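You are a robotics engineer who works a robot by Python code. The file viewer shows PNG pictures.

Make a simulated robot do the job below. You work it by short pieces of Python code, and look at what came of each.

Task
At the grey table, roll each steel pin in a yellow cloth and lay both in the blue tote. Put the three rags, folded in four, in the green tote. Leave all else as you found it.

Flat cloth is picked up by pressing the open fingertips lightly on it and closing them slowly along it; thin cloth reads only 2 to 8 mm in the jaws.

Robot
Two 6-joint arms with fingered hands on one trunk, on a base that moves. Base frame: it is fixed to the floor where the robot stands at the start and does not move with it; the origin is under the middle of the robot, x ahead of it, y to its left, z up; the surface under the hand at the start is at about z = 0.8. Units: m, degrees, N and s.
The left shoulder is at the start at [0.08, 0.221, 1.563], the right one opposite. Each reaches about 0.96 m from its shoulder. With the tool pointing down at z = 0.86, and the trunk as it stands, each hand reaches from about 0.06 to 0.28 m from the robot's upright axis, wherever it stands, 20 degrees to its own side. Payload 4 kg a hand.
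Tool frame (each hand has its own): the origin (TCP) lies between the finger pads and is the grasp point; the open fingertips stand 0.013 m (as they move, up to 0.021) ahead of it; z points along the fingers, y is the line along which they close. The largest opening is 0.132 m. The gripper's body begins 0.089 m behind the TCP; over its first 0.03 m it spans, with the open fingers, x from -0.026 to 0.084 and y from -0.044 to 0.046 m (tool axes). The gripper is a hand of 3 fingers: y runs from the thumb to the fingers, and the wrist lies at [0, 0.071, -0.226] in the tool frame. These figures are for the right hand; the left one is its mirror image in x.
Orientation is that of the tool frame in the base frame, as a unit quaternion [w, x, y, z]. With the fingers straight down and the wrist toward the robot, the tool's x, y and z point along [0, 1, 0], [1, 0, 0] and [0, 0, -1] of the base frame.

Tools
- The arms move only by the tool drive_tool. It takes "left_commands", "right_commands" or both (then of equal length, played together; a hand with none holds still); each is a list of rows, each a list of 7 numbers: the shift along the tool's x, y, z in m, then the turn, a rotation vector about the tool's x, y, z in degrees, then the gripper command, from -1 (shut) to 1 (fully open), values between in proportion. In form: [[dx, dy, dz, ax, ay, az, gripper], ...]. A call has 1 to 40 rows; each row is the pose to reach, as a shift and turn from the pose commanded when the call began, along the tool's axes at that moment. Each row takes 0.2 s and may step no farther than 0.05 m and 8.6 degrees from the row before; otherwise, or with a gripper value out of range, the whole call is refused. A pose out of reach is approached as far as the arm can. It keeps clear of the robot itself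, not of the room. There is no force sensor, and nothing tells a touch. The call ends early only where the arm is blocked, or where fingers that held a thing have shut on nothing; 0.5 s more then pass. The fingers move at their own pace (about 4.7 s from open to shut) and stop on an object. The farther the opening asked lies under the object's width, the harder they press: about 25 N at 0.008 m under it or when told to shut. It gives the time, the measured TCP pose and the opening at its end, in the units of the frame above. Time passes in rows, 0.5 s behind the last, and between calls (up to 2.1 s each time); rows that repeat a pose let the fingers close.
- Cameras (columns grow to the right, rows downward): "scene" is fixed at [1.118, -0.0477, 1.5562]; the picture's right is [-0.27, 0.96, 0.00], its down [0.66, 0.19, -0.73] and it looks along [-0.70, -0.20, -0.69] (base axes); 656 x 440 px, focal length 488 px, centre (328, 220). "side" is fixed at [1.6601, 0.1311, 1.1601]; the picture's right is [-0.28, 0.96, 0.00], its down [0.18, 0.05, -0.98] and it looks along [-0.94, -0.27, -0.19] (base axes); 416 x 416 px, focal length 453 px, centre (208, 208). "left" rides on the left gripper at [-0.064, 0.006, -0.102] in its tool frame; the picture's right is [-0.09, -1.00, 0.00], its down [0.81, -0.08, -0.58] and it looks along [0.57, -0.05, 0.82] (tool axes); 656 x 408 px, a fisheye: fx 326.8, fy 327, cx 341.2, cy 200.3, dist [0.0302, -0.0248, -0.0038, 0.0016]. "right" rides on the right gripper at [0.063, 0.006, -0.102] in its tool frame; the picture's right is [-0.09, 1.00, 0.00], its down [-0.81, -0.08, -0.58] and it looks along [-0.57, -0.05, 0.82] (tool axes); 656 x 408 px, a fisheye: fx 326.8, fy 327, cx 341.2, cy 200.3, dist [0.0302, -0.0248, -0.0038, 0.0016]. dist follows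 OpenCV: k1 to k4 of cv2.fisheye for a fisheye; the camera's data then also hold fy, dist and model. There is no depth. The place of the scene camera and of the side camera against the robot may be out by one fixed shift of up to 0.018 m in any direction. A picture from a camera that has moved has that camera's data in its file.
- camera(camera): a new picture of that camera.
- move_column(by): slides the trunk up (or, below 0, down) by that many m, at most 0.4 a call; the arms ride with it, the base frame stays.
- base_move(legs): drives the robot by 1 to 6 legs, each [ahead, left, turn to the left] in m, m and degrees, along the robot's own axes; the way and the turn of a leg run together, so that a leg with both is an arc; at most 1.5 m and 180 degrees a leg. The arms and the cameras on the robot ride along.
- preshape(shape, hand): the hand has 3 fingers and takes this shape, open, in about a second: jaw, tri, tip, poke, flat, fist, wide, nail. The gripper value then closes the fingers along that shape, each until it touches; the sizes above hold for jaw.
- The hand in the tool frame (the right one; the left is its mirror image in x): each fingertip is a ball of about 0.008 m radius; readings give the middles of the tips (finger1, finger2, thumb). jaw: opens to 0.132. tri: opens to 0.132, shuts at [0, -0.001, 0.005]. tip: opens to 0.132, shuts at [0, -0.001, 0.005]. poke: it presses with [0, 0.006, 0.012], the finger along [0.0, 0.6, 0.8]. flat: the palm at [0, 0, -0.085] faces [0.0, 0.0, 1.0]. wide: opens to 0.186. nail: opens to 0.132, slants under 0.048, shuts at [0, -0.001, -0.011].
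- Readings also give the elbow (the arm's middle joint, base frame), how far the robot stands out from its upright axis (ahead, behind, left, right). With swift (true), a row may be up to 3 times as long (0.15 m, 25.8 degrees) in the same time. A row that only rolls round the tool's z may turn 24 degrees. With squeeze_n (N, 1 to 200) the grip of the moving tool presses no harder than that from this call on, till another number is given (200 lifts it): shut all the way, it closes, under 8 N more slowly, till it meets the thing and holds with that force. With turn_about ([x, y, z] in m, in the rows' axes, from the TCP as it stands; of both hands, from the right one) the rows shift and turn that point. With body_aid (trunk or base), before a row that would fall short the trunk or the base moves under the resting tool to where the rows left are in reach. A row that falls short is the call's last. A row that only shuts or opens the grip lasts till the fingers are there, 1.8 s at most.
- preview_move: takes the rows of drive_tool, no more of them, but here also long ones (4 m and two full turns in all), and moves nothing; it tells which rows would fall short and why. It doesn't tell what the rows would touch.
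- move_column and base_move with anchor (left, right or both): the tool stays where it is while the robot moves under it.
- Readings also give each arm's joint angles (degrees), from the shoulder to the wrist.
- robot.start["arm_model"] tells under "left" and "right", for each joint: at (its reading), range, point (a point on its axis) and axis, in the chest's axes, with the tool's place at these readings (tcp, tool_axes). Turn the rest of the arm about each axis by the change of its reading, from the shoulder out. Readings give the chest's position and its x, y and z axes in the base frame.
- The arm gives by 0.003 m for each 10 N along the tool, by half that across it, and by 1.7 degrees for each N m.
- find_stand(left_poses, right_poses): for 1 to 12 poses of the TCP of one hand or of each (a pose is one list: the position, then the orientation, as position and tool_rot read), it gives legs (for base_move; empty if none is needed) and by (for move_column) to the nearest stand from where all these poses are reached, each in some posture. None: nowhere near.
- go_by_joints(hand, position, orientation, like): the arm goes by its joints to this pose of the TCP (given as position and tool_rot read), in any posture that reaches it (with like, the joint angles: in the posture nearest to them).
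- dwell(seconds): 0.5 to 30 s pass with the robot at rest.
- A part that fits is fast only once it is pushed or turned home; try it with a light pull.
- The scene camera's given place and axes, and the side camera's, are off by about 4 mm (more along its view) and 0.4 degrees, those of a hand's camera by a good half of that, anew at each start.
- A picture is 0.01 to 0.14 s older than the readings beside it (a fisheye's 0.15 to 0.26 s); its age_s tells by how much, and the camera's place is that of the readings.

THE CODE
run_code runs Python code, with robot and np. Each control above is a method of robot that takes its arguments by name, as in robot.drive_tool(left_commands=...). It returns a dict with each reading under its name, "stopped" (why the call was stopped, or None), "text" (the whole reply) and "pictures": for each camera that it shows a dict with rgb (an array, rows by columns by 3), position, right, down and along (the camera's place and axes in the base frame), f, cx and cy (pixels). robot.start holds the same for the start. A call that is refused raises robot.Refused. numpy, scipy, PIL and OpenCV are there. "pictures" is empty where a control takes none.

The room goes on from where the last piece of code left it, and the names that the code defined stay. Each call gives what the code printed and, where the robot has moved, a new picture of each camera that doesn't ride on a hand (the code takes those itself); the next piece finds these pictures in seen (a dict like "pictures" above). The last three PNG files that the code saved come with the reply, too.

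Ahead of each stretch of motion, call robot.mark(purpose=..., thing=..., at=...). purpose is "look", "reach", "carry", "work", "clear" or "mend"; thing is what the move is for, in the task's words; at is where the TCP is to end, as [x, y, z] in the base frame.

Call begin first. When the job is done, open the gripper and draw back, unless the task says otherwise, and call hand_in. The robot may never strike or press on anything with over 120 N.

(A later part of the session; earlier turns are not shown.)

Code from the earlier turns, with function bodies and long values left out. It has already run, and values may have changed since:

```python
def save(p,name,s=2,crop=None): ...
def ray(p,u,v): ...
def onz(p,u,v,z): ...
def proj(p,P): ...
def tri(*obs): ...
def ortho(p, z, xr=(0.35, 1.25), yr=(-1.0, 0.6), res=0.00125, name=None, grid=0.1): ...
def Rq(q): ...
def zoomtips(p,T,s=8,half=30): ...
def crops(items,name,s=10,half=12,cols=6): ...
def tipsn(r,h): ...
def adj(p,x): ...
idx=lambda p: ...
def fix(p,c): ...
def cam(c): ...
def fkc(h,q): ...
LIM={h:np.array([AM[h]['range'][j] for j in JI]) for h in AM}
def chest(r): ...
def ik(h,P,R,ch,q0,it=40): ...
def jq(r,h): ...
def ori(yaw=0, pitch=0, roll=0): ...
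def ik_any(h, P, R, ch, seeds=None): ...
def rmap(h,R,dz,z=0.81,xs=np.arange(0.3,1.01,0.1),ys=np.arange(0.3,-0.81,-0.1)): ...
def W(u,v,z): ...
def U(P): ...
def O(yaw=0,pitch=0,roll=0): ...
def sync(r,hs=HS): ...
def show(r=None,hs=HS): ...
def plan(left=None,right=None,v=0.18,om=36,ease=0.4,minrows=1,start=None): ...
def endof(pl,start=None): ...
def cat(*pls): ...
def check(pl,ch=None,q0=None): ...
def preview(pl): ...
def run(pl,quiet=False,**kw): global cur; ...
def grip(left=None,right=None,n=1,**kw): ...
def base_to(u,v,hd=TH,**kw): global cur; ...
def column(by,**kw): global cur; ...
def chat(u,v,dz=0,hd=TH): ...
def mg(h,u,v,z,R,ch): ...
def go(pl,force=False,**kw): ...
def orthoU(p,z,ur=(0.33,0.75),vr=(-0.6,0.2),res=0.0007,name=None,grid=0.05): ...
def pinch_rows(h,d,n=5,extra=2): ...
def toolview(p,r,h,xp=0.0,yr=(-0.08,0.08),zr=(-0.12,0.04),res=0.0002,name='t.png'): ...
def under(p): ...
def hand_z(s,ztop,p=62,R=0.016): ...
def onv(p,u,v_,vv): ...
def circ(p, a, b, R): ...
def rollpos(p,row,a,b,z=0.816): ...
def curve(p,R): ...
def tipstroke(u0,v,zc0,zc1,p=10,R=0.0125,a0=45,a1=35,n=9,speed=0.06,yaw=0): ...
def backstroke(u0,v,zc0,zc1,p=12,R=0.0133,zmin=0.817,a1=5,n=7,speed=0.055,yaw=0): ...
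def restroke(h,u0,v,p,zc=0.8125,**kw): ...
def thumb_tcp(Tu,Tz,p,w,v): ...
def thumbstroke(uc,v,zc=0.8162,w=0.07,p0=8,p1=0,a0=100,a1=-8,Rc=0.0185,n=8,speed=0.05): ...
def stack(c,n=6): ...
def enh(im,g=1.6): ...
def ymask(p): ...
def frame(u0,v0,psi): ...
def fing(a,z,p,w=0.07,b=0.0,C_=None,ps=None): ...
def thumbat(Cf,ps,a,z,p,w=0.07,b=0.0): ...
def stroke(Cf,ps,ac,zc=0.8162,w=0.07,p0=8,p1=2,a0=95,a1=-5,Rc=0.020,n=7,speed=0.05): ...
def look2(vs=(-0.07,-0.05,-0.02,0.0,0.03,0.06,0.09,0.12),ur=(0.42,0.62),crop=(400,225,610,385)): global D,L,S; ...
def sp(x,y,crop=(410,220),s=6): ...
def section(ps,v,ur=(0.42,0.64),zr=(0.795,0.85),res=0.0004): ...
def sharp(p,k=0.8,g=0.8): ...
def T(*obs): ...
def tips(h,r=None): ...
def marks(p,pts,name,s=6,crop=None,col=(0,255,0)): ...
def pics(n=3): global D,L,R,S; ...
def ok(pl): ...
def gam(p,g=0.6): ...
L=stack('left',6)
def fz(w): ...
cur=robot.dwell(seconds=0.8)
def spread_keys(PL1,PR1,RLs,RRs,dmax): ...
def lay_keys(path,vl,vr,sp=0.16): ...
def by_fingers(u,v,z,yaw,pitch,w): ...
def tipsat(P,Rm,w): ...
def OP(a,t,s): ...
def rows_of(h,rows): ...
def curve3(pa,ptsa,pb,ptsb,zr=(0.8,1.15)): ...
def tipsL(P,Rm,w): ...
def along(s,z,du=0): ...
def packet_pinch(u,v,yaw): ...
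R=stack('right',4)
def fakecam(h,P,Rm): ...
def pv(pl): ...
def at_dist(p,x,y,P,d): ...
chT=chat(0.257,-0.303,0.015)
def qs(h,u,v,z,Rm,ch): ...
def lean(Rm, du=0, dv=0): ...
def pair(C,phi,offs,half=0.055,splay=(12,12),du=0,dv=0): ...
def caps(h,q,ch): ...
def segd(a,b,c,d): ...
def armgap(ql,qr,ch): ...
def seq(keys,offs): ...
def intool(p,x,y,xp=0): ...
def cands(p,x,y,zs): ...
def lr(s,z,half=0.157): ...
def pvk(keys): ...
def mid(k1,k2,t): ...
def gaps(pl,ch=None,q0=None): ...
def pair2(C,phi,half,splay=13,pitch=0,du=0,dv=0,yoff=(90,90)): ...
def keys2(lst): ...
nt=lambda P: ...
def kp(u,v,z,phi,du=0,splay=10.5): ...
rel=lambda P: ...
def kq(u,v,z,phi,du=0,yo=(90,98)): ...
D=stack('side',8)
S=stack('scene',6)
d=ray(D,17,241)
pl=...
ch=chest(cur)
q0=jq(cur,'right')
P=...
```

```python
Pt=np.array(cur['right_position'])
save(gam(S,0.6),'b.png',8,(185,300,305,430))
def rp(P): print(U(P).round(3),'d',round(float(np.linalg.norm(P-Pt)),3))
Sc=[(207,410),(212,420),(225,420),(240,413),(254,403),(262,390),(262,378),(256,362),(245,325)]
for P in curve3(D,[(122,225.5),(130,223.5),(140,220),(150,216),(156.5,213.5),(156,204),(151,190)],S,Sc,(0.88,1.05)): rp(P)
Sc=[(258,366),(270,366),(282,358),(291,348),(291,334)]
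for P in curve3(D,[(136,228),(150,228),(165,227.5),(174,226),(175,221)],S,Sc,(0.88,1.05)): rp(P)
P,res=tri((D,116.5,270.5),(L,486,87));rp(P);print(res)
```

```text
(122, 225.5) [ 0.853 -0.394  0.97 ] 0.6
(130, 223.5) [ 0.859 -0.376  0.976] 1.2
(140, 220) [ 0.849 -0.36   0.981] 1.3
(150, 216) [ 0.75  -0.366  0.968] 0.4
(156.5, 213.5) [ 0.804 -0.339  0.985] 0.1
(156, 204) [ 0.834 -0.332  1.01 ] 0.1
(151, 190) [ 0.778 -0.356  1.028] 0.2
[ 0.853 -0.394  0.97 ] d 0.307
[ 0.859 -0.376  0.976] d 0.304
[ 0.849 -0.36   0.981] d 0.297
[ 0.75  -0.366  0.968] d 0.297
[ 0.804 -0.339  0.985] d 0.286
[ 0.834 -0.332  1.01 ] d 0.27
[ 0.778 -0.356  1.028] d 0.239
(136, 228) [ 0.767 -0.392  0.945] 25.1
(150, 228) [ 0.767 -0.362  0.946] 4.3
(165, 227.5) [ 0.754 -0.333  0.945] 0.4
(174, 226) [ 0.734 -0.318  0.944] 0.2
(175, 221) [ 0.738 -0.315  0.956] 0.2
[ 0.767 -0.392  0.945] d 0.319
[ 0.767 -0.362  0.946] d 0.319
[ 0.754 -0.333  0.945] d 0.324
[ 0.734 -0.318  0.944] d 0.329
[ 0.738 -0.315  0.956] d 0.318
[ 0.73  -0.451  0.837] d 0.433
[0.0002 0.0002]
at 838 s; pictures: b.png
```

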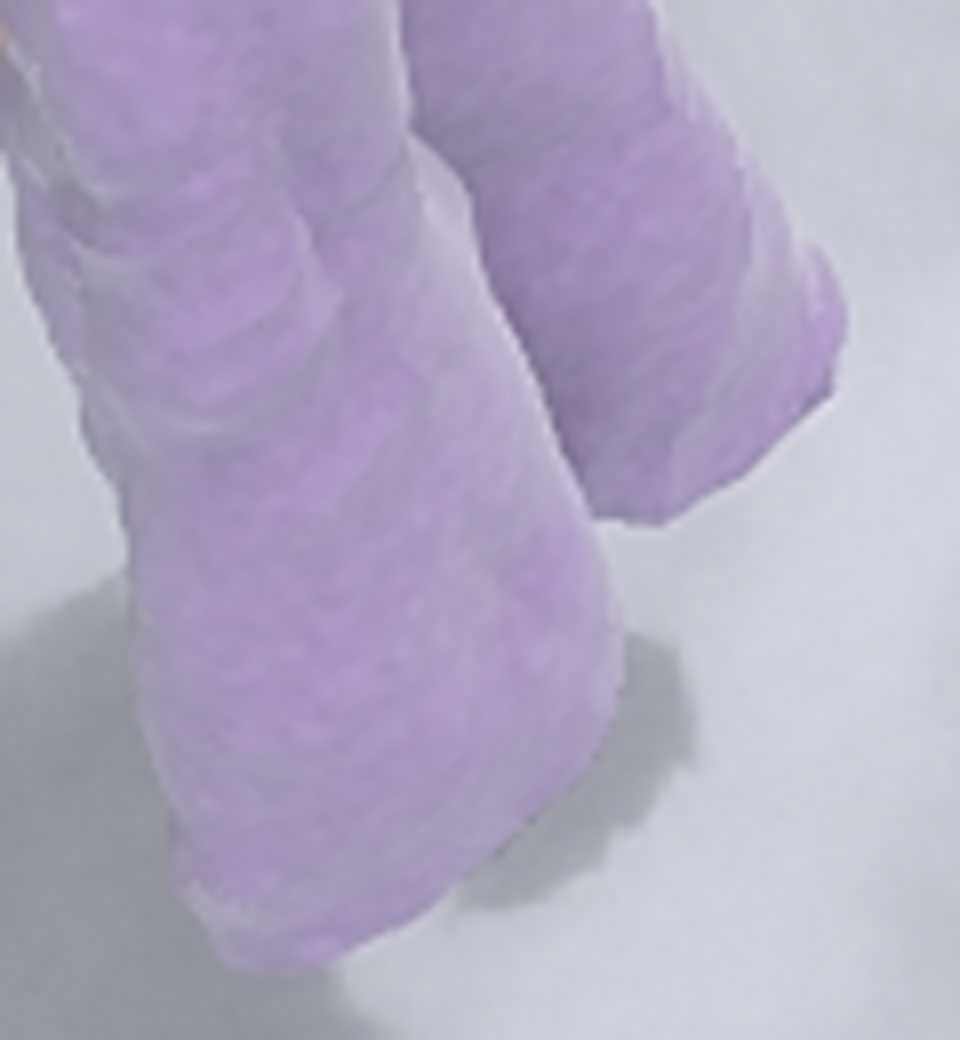

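```python
RL=O(42,6,-58);tgt=W(0.80,-0.33,0.985)
robot.mark(purpose='reach',thing='purple rag, second corner',at=list(map(float,tgt)))
pl=plan(left=[(tgt-0.14*RL[:,2],RL,0.025)],right=[(W(0.775,-0.40,1.262),O(-112,-26,22),0.0)],v=0.09,om=16,ease=0.7)
gaps(pl);go(pl)
robot.dwell(seconds=1.0)
pics(2);save(gam(D,0.8),'a.png',5,(70,50,200,290));save(gam(S,0.8),'b.png',4,(100,170,320,440));save(gam(L,0.7),'c.png',2)
```

```text
gaps [268, 264, 257, 248, 238, 229, 220, 212, 203, 196, 191, 188, 187]
left 13 rows margins [36, 36, 37, 39, 36, 33, 30, 27, 24, 21, 20, 19, 18] q end [  4. -14. 107.  62. -96.  18.] maxdq 3
right 13 rows margins [7, 8, 10, 13, 13, 12, 11, 11, 11, 10, 10, 10, 10] q end [ -3.  -1. 136.  44. -79. 128.] maxdq 3
NOTE ["left joints allow a turn about the tool's z of: [200.0, -140.0]", "right joints allow a turn about the tool's z of: [40.0, -50.0]"]
t 840.9 stopped None base [0.3047, -0.2711, 8.8] chest z 1.5771
  left uvz [ 0.715  -0.246   1.0586] err mm [ 0.2  1.  -0.2] deg [-0.1 -0.1 -0.2] w 0.0245 tips [[-0.0116, 0.0198, 0.0047], [0.0121, 0.0202, 0.0047], [0.0001, -0.0214, 0.004]] q [5.1, -13.5, 0.0, 106.7, 62.1, -96.9, 17.0]
  right uvz [ 0.7739 -0.3987  1.2614] err mm [-1.1  1.3 -0.6] deg [-0.4  0.  -0. ] w 0.0032 tips [[0.0124, 0.0107, 0.0051], [-0.0121, 0.014, 0.0029], [0.0002, 0.0, 0.0025]] q [-4.3, -1.1, 0.0, 136.7, 42.7, -78.4, 128.0]
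at 842 s; pictures: scene, side, a.png, b.png, c.png
```

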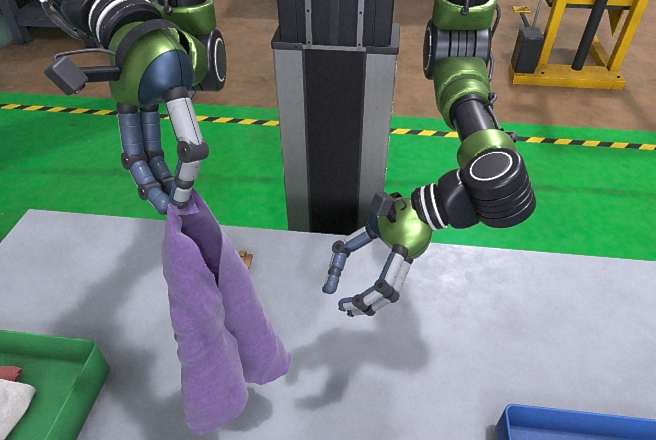

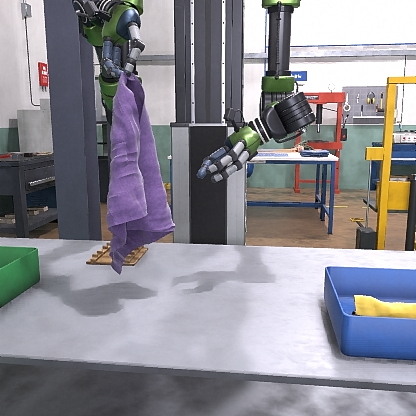

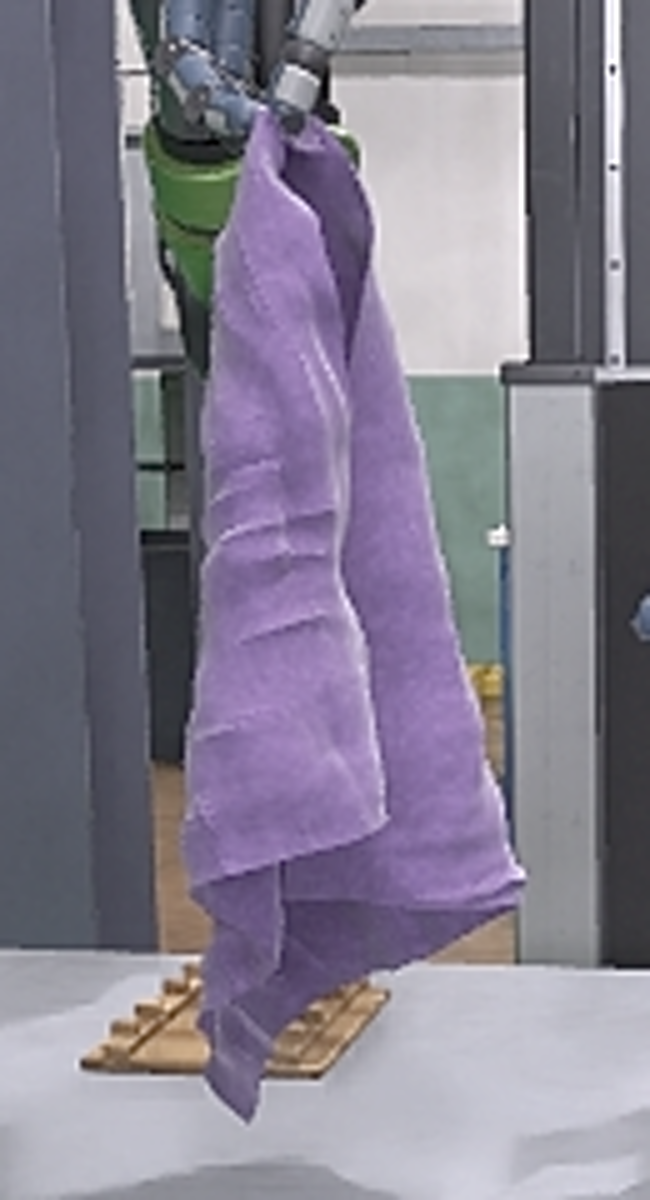

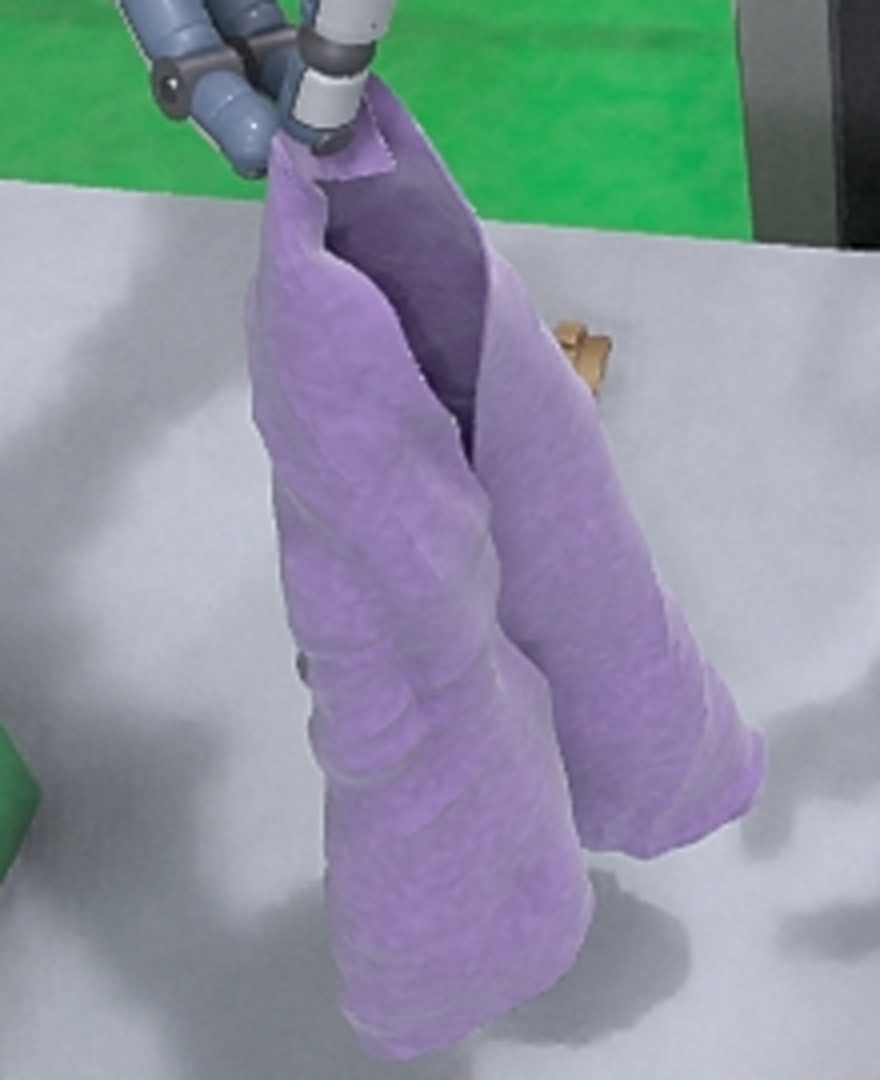

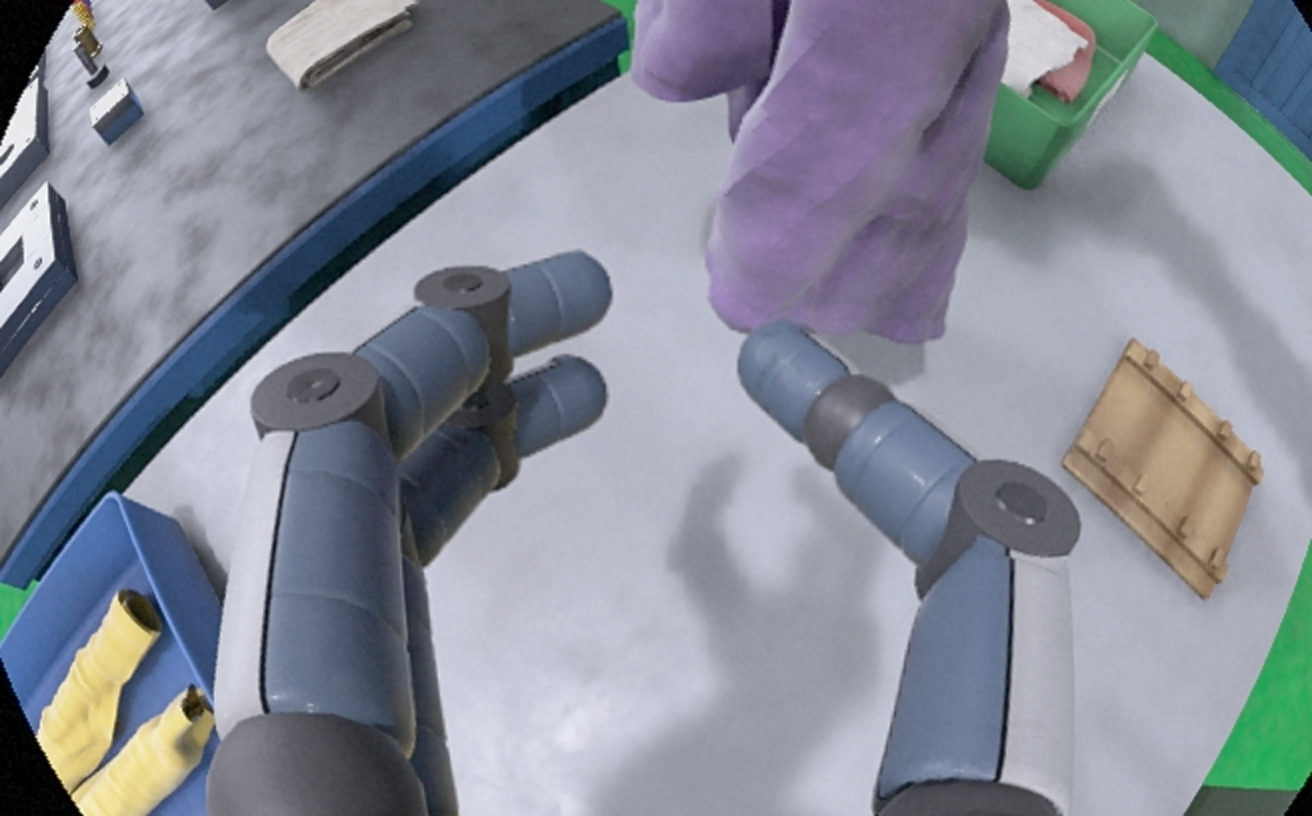

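```python
pics(4);Pt=np.array(cur['right_position'])
save(gam(L,0.55),'c.png',6,(300,0,520,180))
Dc=[(108,227),(120,224.5),(135,219),(147,214.5)]
print('front bottom edge')
for P in curve3(L,[(317,38),(323,46),(335,50),(350,49),(365,46),(380,39)],D,Dc+[(146,205)],(0.9,1.06)): rp(P)
Sc=[(186,420),(193,432),(200,435),(225,425),(245,410),(249,395),(245,380)]
for P in curve3(L,[(317,38),(323,46),(335,50),(350,49),(365,46),(380,39)],S,Sc,(0.9,1.06)): rp(P)
print('front edge at the mouth')
for P in curve3(S,[(181,232),(196,243),(206,262),(215,277)],D,[(126,84),(133,92),(135,105),(138,118),(139,127)],(1.05,1.27)): rp(P)
print('near edge at the mouth')
for P in curve3(S,[(205,205),(221,232),(221,255),(219,282)],D,[(133,73),(141,83),(145,95),(143,110),(139,125)],(1.05,1.27)): rp(P)
print('near bottom edge')
for P in curve3(D,[(140,230),(155,231),(165,231),(174,229)],S,[(240,381),(246,382),(261,385),(288,373),(291,357)],(0.9,1.0)): rp(P)
```

```text
front bottom edge
(317, 38) [ 0.849 -0.353  0.989] 0.1
(323, 46) [ 0.837 -0.349  0.989] 0.3
(335, 50) [ 0.828 -0.353  0.987] 0.1
(350, 49) [ 0.825 -0.368  0.981] 0.2
(365, 46) [ 0.825 -0.387  0.973] 0.2
(380, 39) [ 0.828 -0.412  0.965] 0.2
[ 0.849 -0.353  0.989] d 0.286
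[ 0.837 -0.349  0.989] d 0.284
[ 0.828 -0.353  0.987] d 0.283
[ 0.825 -0.368  0.981] d 0.287
[ 0.825 -0.387  0.973] d 0.293
[ 0.828 -0.412  0.965] d 0.302
(317, 38) [ 0.843 -0.348  0.995] 0.1
(323, 46) [ 0.838 -0.35   0.988] 0.2
(335, 50) [ 0.856 -0.379  0.955] 0.1
(350, 49) [ 0.814 -0.357  0.994] 0.2
(365, 46) [ 0.858 -0.425  0.931] 0.5
(380, 39) [ 0.847 -0.436  0.941] 2.2
[ 0.843 -0.348  0.995] d 0.28
[ 0.838 -0.35   0.988] d 0.285
[ 0.856 -0.379  0.955] d 0.318
[ 0.814 -0.357  0.994] d 0.274
[ 0.858 -0.425  0.931] d 0.342
[ 0.847 -0.436  0.941] d 0.331
front edge at the mouth
(181, 232) [ 0.793 -0.396  1.235] 0.1
(196, 243) [ 0.793 -0.384  1.221] 0.1
(206, 262) [ 0.791 -0.379  1.192] 0.1
(215, 277) [ 0.789 -0.375  1.166] 0.1
[ 0.793 -0.396  1.235] d 0.033
[ 0.793 -0.384  1.221] d 0.047
[ 0.791 -0.379  1.192] d 0.074
[ 0.789 -0.375  1.166] d 0.099
near edge at the mouth
(205, 205) [ 0.764 -0.379  1.245] 0.1
(221, 232) [ 0.772 -0.365  1.217] 0.2
(221, 255) [ 0.775 -0.369  1.186] 0.0
(219, 282) [ 0.834 -0.35   1.216] 0.1
[ 0.764 -0.379  1.245] d 0.027
[ 0.772 -0.365  1.217] d 0.056
[ 0.775 -0.369  1.186] d 0.081
[ 0.834 -0.35   1.216] d 0.09
near bottom edge
(140, 230) [ 0.791 -0.377  0.947] 1.0
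(155, 231) [ 0.791 -0.346  0.946] 0.1
(165, 231) [ 0.777 -0.328  0.943] 1.0
(174, 229) [ 0.753 -0.314  0.942] 0.2
[ 0.791 -0.377  0.947] d 0.316
[ 0.791 -0.346  0.946] d 0.32
[ 0.777 -0.328  0.943] d 0.326
[ 0.753 -0.314  0.942] d 0.331
at 842 s; pictures: c.png
```

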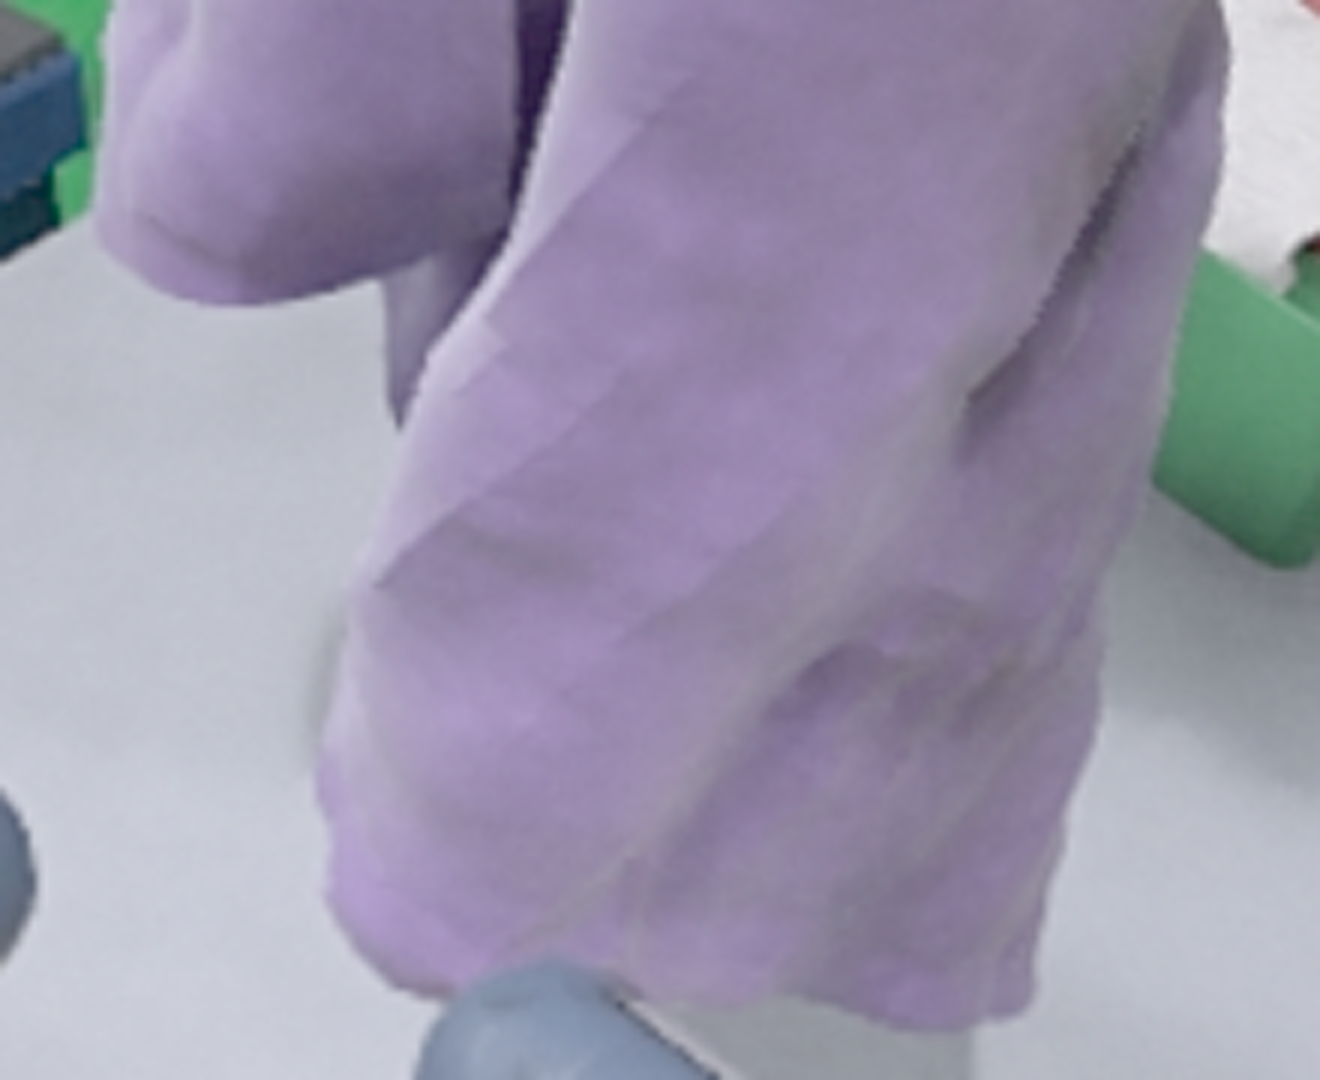

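```python
Pt=np.array(cur['right_position'])
print('corner',[at_dist(L,385,36,Pt,d).round(3) for d in (0.275,0.285)])
def near_dist(p,x,y,P,d):
    r=ray(p,x,y);r=r/np.linalg.norm(r);o=p['position']-P;b=o@r;c=o@o-d*d;s=np.sqrt(max(b*b-c,0));return U(p['position']+(-b+s)*r).round(3)
ch=chest(cur);ql=jq(cur,'left');qr=jq(cur,'right')
for P,o_ in (((0.745,-0.41,1.28),(-80,-26,30)),((0.745,-0.41,1.28),(-76,-32,38)),((0.735,-0.42,1.28),(-76,-32,38))):
    q,e,m=ik('right',W(*P),O(*o_),ch,qr,it=80);print('R',P,o_,int(m),round(e,4),q.round())
for o_ in ((8,0,-78),(15,0,-75),(20,0,-70),(0,10,-78)):
    print(o_,[(lambda r:(int(r[2]) if r[1]<1e-3 else -99,r[0].round().astype(int).tolist()))(ik('left',W(*P),O(*o_),ch,ql,it=80)) for P in ((0.785,-0.27,1.03),(0.797,-0.40,1.015),(0.76,-0.28,1.05))])
```

```text
corner [array([ 0.81 , -0.395,  0.989]), array([ 0.817, -0.404,  0.98 ])]
R (0.745, -0.41, 1.28) (-80, -26, 30) 14 0.0 [  8.   3. 132.  73. -99. 107.]
R (0.745, -0.41, 1.28) (-76, -32, 38) 15 0.0 [ 11.  -1. 131.  80. -94.  98.]
R (0.735, -0.42, 1.28) (-76, -32, 38) 14 0.0 [ 14.  -2. 132.  82. -95.  98.]
(8, 0, -78) [(-4, [5, 26, 39, 62, -119, -28]), (-99, [-9, 40, 10, 67, -101, -36]), (-6, [5, 18, 56, 67, -122, -18])]
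(15, 0, -75) [(0, [6, 18, 53, 67, -116, -17]), (15, [-10, 24, 42, 73, -100, -18]), (-1, [5, 12, 66, 70, -117, -10])]
(20, 0, -70) [(2, [5, 13, 64, 67, -112, -8]), (19, [-11, 18, 55, 72, -96, -7]), (2, [4, 8, 75, 70, -113, -2])]
(0, 10, -78) [(-3, [4, 31, 33, 52, -118, -42]), (-99, [-10, 34, 27, 60, -106, -38]), (-8, [3, 21, 53, 58, -123, -32])]
at 842 s; pictures: none, as the robot has not moved
```

```python
import inspect
show()
```

```text
t 840.9 stopped None base [0.3047, -0.2711, 8.8] chest z 1.5771
  left uvz [ 0.715  -0.246   1.0586] err mm [ 0.2  1.  -0.2] deg [-0.1 -0.1 -0.2] w 0.0245 tips [[-0.0116, 0.0198, 0.0047], [0.0121, 0.0202, 0.0047], [0.0001, -0.0214, 0.004]] q [5.1, -13.5, 0.0, 106.7, 62.1, -96.9, 17.0]
  right uvz [ 0.7739 -0.3987  1.2614] err mm [-1.1  1.3 -0.6] deg [-0.4  0.  -0. ] w 0.0032 tips [[0.0124, 0.0107, 0.0051], [-0.0121, 0.014, 0.0029], [0.0002, 0.0, 0.0025]] q [-4.3, -1.1, 0.0, 136.7, 42.7, -78.4, 128.0]
at 842 s; pictures: none, as the robot has not moved
```

```python
pics(3)
save(gam(S) if False else S,'s.png',2);save(D,'d.png',2);save(L,'l.png',2)
```

```text
at 842 s; pictures: s.png, d.png, l.png
```

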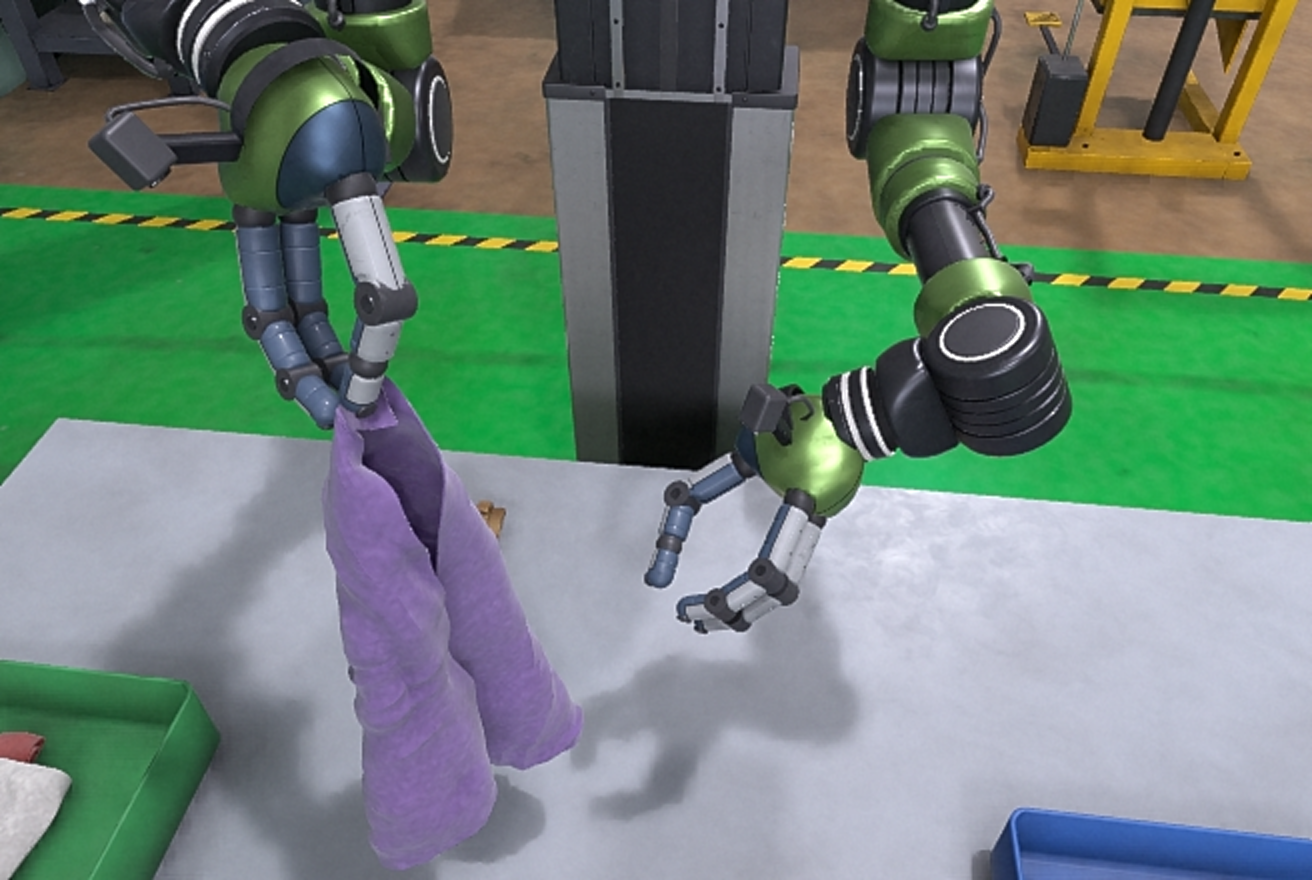

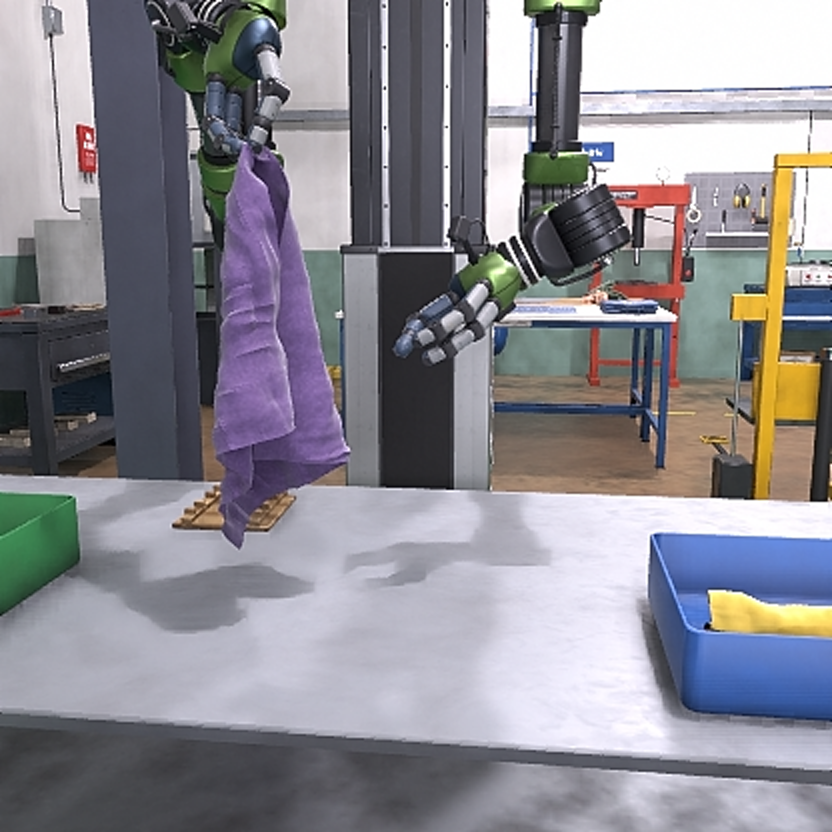

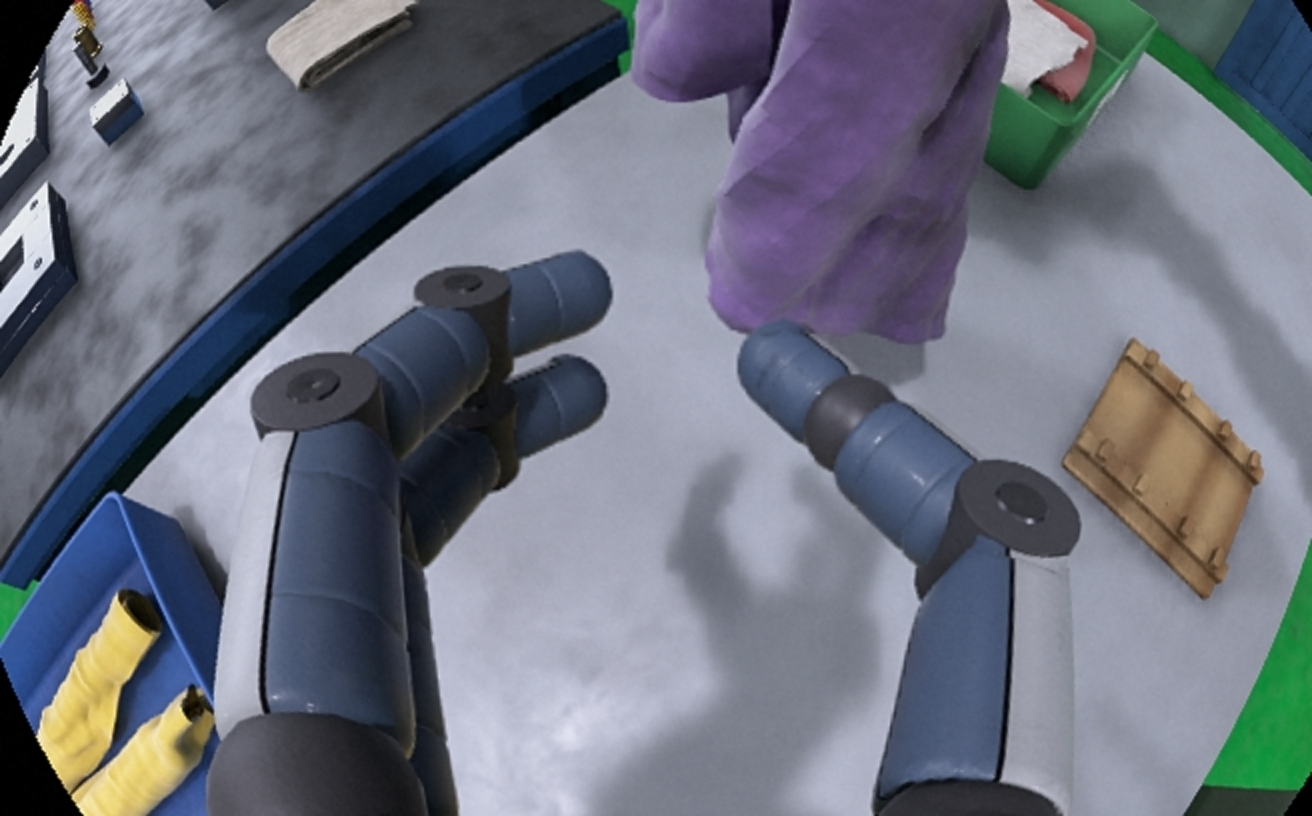

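```python
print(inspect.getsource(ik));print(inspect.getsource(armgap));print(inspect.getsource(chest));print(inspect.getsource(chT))
ch=chest(cur);q0=jq(cur,'left')
for P in [(0.77,-0.365,1.17),(0.78,-0.37,1.10),(0.785,-0.37,1.03),(0.75,-0.27,1.17)]:
    print(P)
    for yaw in (10,20,30,45,60):
        o=[]
        for pitch in (0,20):
            for roll in (-55,-65,-75,-85):
                q,e,m=ik('left',W(*P),O(yaw,pitch,roll),ch,q0);o.append(int(m) if e<1e-3 else -99)
        print('  yaw',yaw,o)
```

```text
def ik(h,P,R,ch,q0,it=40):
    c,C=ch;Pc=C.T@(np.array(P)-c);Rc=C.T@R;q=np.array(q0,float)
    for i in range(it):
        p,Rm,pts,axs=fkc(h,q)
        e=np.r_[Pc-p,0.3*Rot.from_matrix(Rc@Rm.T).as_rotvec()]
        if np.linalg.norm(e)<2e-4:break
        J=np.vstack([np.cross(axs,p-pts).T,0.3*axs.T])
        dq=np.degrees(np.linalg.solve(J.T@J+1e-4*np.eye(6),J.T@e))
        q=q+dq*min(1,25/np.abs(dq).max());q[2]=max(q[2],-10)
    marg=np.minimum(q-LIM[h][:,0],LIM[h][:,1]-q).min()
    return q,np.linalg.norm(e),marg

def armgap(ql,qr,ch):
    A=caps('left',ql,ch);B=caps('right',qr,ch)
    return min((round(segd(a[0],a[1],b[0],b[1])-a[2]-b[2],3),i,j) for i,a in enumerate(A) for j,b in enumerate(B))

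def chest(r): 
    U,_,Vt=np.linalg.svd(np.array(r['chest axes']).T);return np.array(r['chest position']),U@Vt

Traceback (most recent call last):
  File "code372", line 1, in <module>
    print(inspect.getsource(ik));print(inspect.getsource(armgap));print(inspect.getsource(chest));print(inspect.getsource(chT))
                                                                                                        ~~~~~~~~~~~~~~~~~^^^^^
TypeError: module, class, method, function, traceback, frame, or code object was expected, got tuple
at 842 s; pictures: none, as the robot has not moved
```

```python
ch=chest(cur);q0=jq(cur,'left');print(LIM)
for P in [(0.77,-0.365,1.17),(0.78,-0.37,1.10),(0.785,-0.37,1.03),(0.75,-0.27,1.17)]:
    print(P)
    for yaw in (10,20,30,45,60):
        o=[]
        for pitch in (0,20):
            for roll in (-55,-65,-75,-85):
                q,e,m=ik('left',W(*P),O(yaw,pitch,roll),ch,q0);o.append(int(m) if e<1e-3 else -99)
        print('  yaw',yaw,o)
```

```text
{'left': array([[-107.,  107.],
       [ -66.,  124.],
       [   2.,  147.],
       [-164.,  164.],
       [-115.,  115.],
       [-172.,  172.]]), 'right': array([[-107.,  107.],
       [ -66.,  124.],
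       [   2.,  147.],
       [-164.,  164.],
       [-115.,  115.],
       [-172.,  172.]])}
(0.77, -0.365, 1.17)
  yaw 10 [-5, -2, -1, 0, 0, 1, 2, 2]
  yaw 20 [2, 6, 8, 9, 7, 10, 12, 12]
  yaw 30 [11, 16, 19, 21, 16, 20, 22, 22]
  yaw 45 [26, 33, 38, 40, 28, 30, 34, 40]
  yaw 60 [28, 30, 34, 39, 26, 27, 30, 35]
(0.78, -0.37, 1.1)
  yaw 10 [0, 1, 2, 2, 7, 8, 7, 6]
  yaw 20 [7, 10, 11, 11, 15, 16, 17, 16]
  yaw 30 [16, 20, 22, 22, 24, 27, 27, 26]
  yaw 45 [32, 38, 41, 42, 38, 42, 46, 46]
  yaw 60 [40, 42, 47, 54, 37, 39, 43, 49]
(0.785, -0.37, 1.03)
  yaw 10 [5, 6, 6, 7, 14, 14, 13, 12]
  yaw 20 [12, 14, 14, 13, 22, 23, 22, 20]
  yaw 30 [22, 24, 24, 23, 31, 33, 32, 30]
  yaw 45 [38, 41, 43, 41, 46, 50, 51, 48]
  yaw 60 [52, 56, 58, 60, 49, 52, 57, 58]
(0.75, -0.27, 1.17)
  yaw 10 [-16, -14, -12, -12, -10, -9, -9, -9]
  yaw 20 [-8, -5, -4, -3, -2, -1, 0, 0]
  yaw 30 [0, 3, 5, 6, 5, 8, 9, 8]
  yaw 45 [14, 19, 22, 24, 19, 24, 26, 26]
  yaw 60 [22, 25, 29, 34, 18, 20, 24, 30]
at 842 s; pictures: none, as the robot has not moved
```

```python
pics(6)
save(gam(S,0.75),'s.png',5,(140,170,310,440));save(gam(D,0.75),'d.png',6,(90,55,200,285));save(gam(R,0.7),'r.png',2)
```

```text
at 842 s; pictures: s.png, d.png, r.png
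```

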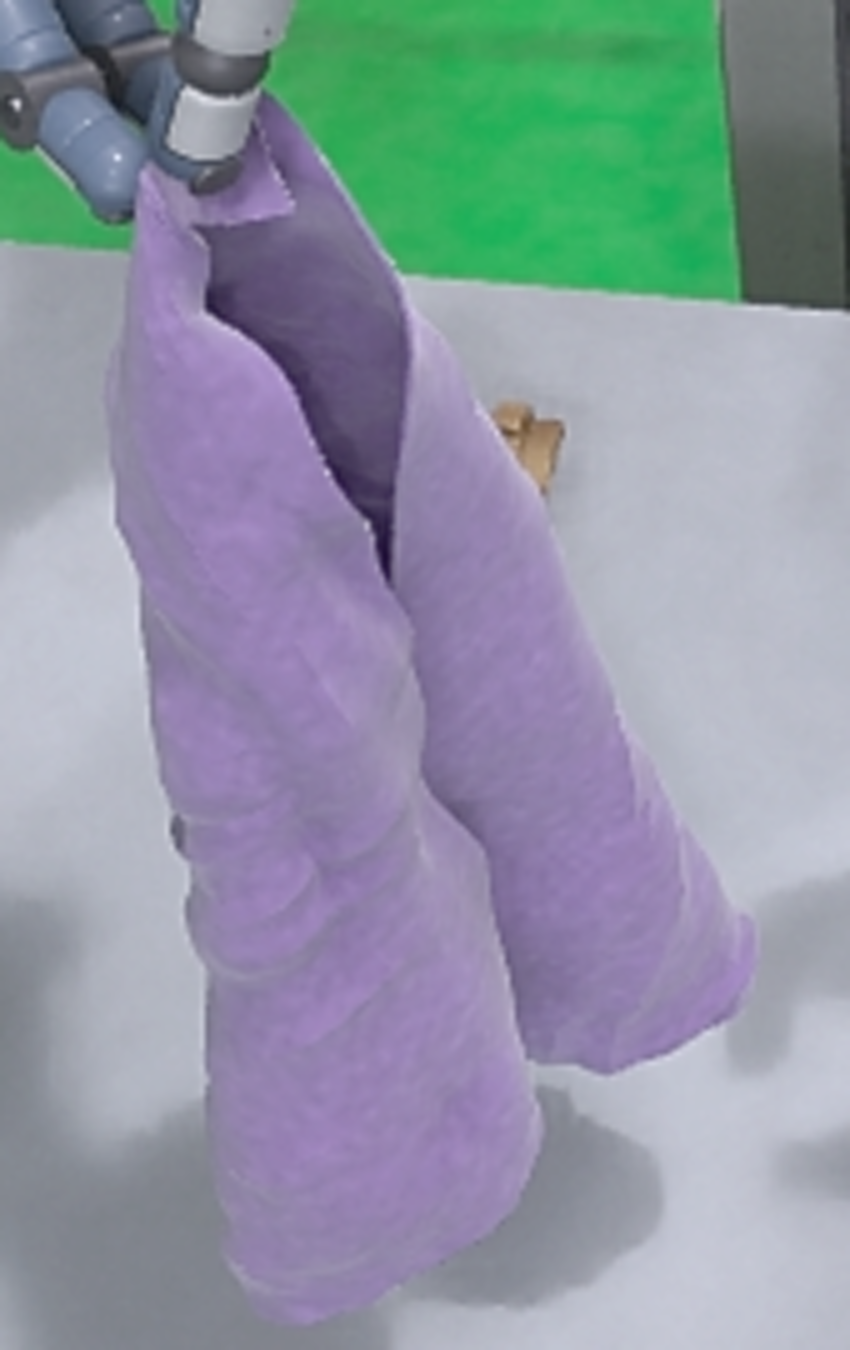

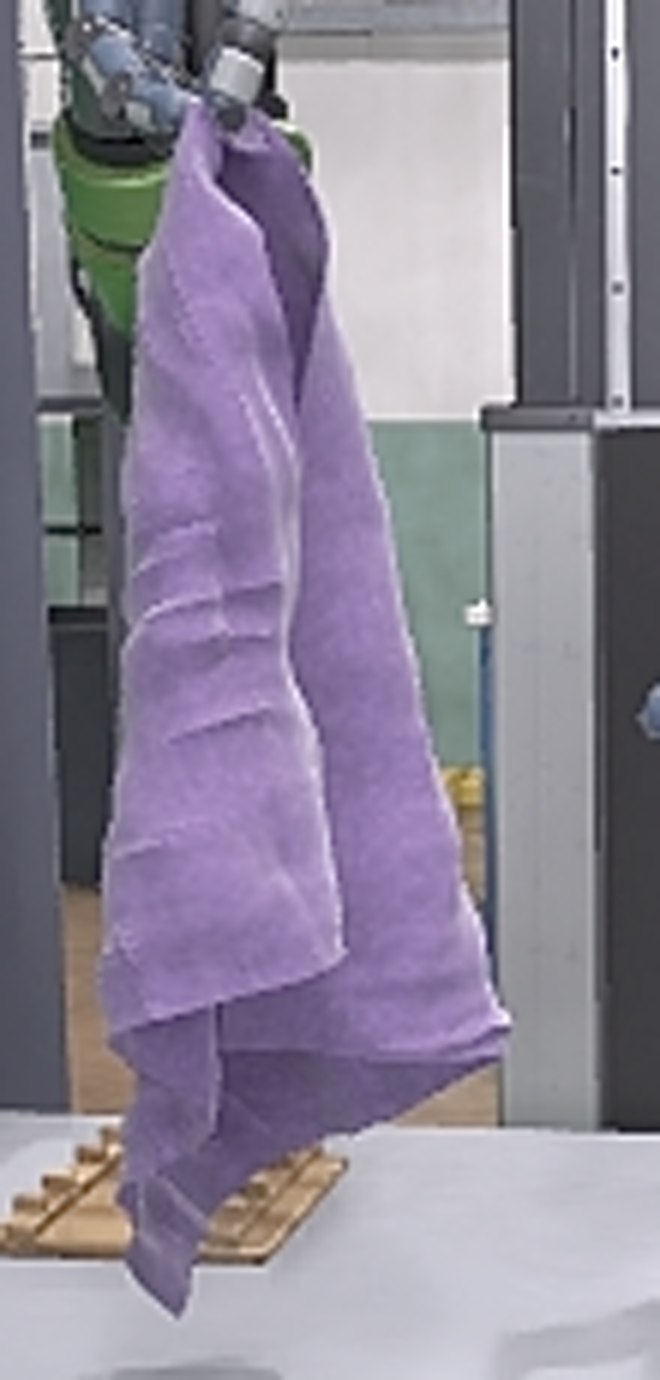

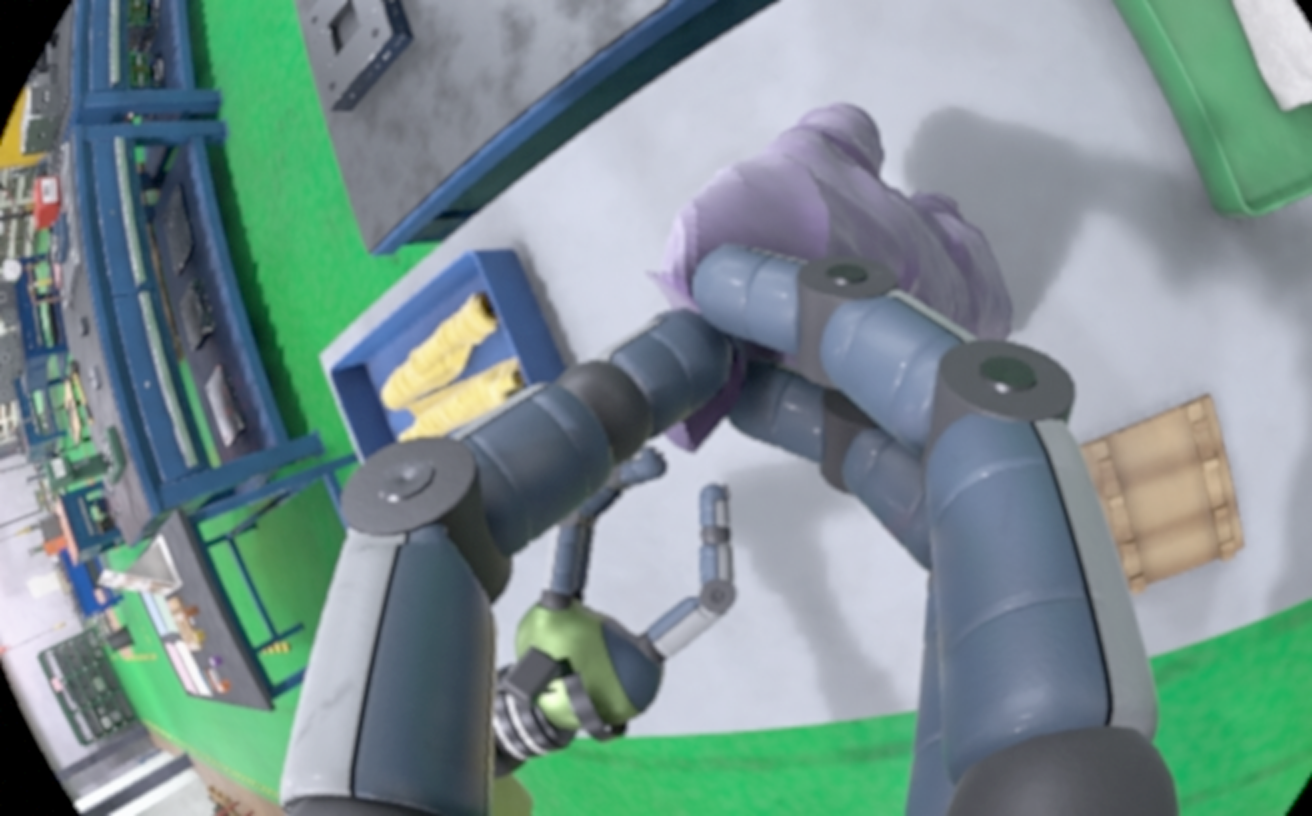

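```python
sS=lambda x,y:(140+x/5-0.4,170+y/5-0.4);sD=lambda x,y:(90+x/6-0.42,55+y/6-0.42)
print('front');fe=curve3(S,[sS(*p) for p in [(205,310),(250,338),(290,380),(325,470),(368,525),(390,585),(412,635),(423,740),(490,860),(520,1010),(543,1120)]],D,[sD(*p) for p in [(222,150),(212,182),(240,205),(262,235),(272,290),(285,350),(297,420),(298,560),(290,640),(320,740),(335,850),(343,960)]],(0.95,1.3))
print('near');ne=curve3(S,[sS(*p) for p in [(265,95),(330,160),(400,280),(412,350),(398,480),(392,570)]],D,[sD(*p) for p in [(265,118),(300,160),(328,240),(322,300),(305,360),(297,420),(297,500)]],(1.05,1.3))
print('back');be=curve3(S,[sS(*p) for p in [(130,260),(108,380),(118,520),(145,620)]],D,[sD(*p) for p in [(180,150),(160,220),(140,270),(130,430),(122,620)]],(1.05,1.3))
print(U(tips('right')).round(4))
```

```text
front
(180.6, 231.6) [ 0.79  -0.398  1.232] 0.2
(189.6, 237.2) [ 0.791 -0.39   1.226] 0.0
(197.6, 245.6) [ 0.793 -0.383  1.217] 0.2
(204.6, 263.6) [ 0.798 -0.378  1.197] 0.1
(213.2, 274.6) [ 0.791 -0.375  1.172] 0.1
(217.6, 286.6) [ 0.792 -0.373  1.154] 0.1
(222.0, 296.6) [ 0.78  -0.377  1.121] 0.1
(224.2, 317.6) [ 0.783 -0.379  1.084] 0.1
(237.6, 341.6) [ 0.787 -0.368  1.041] 0.1
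(243.6, 371.6) [ 0.81  -0.358  1.01 ] 0.1
(248.2, 393.6) [ 0.826 -0.351  0.987] 0.6
near
(192.6, 188.6) [ 0.754 -0.393  1.257] 0.3
(205.6, 201.6) [ 0.759 -0.38   1.245] 0.2
(219.6, 225.6) [ 0.687 -0.403  1.14 ] 0.0
(222.0, 239.6) [ 0.7   -0.398  1.129] 0.8
(219.2, 265.6) [ 0.794 -0.365  1.191] 0.1
(218.0, 283.6) [ 0.811 -0.362  1.184] 0.1
back
(165.6, 221.6) [ 0.79  -0.41   1.244] 0.0
(161.2, 245.6) [ 0.792 -0.421  1.212] 0.1
(163.2, 273.6) [ 0.84  -0.397  1.229] 0.0
(168.6, 293.6) [ 0.798 -0.428  1.141] 0.2
[[ 0.7828 -0.4126  1.2567]
 [ 0.761  -0.4037  1.2488]
 [ 0.7753 -0.3982  1.2594]]
at 842 s; pictures: none, as the robot has not moved
```

```python
q0r=jq(cur,'right')
for P in [(0.745,-0.41,1.26),(0.77,-0.43,1.25),(0.77,-0.46,1.25)]:
    print(P)
    for yaw in (-85,-75,-65,-55):
        o=[]
        for pitch in (-26,-13,0):
            for roll in (22,35,50):
                q,e,m=ik('right',W(*P),O(yaw,pitch,roll),ch,q0r);o.append(int(m) if e<1e-3 else -99)
        print('  yaw',yaw,o)
for P in [(0.77,-0.42,1.19),(0.77,-0.45,1.19),(0.735,-0.37,1.20),(0.72,-0.33,1.20)]:
    print(P)
    for yaw in (20,25,30,35,45):
        o=[]
        for pitch in (0,10):
            for roll in (-65,-75,-85):
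                q,e,m=ik('left',W(*P),O(yaw,pitch,roll),ch,q0);o.append(int(m) if e<1e-3 else -99)
        print('  yaw',yaw,o)
print(U(O(-112,-26,22).T).round(2))
```

```text
(0.745, -0.41, 1.26)
  yaw -85 [14, 12, 9, 8, 8, 5, 2, 6, 3]
  yaw -75 [7, 16, 13, 2, 12, 9, -2, 8, 5]
  yaw -65 [0, 8, 18, -3, 5, 13, -7, 1, 9]
  yaw -55 [-6, 0, 9, -9, -2, 7, -13, -4, 6]
(0.77, -0.43, 1.25)
  yaw -85 [13, 17, 14, 8, 13, 10, 2, 11, 8]
  yaw -75 [6, 15, 18, 2, 11, 14, -2, 8, 10]
  yaw -65 [0, 7, 17, -4, 4, 15, -7, 1, 13]
  yaw -55 [-7, 0, 8, -10, -3, 6, -13, -5, 5]
(0.77, -0.46, 1.25)
  yaw -85 [10, 18, 15, 5, 14, 11, 0, 11, 8]
  yaw -75 [3, 11, 20, 0, 8, 15, -4, 5, 11]
  yaw -65 [-3, 3, 13, -7, 1, 11, -10, -1, 10]
  yaw -55 [-10, -3, 4, -13, -6, 2, -15, -7, 1]
(0.77, -0.42, 1.19)
  yaw 20 [11, 15, 17, 13, 16, 17]
  yaw 25 [16, 20, 22, 18, 21, 23]
  yaw 30 [22, 26, 28, 23, 27, 28]
  yaw 35 [27, 32, 35, 28, 32, 35]
  yaw 45 [35, 39, 44, 33, 36, 41]
(0.77, -0.45, 1.19)
  yaw 20 [15, 18, 20, 16, 19, 21]
  yaw 25 [20, 24, 26, 21, 25, 26]
  yaw 30 [25, 30, 32, 26, 30, 33]
  yaw 35 [31, 36, 39, 31, 36, 39]
  yaw 45 [37, 40, 45, 35, 38, 43]
(0.735, -0.37, 1.2)
  yaw 20 [5, 9, 10, 7, 9, 11]
  yaw 25 [10, 14, 16, 12, 14, 16]
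  yaw 30 [16, 19, 22, 17, 20, 22]
  yaw 35 [21, 25, 28, 22, 26, 28]
  yaw 45 [26, 30, 35, 24, 27, 33]
(0.72, -0.33, 1.2)
  yaw 20 [0, 3, 5, 2, 4, 5]
  yaw 25 [5, 8, 10, 6, 9, 10]
  yaw 30 [10, 13, 16, 11, 14, 16]
  yaw 35 [15, 19, 22, 17, 20, 22]
  yaw 45 [23, 27, 32, 20, 24, 30]
[[ 0.8  -0.5   0.34]
 [-0.34 -0.83 -0.44]
 [ 0.5   0.24 -0.83]]
at 842 s; pictures: none, as the robot has not moved
```

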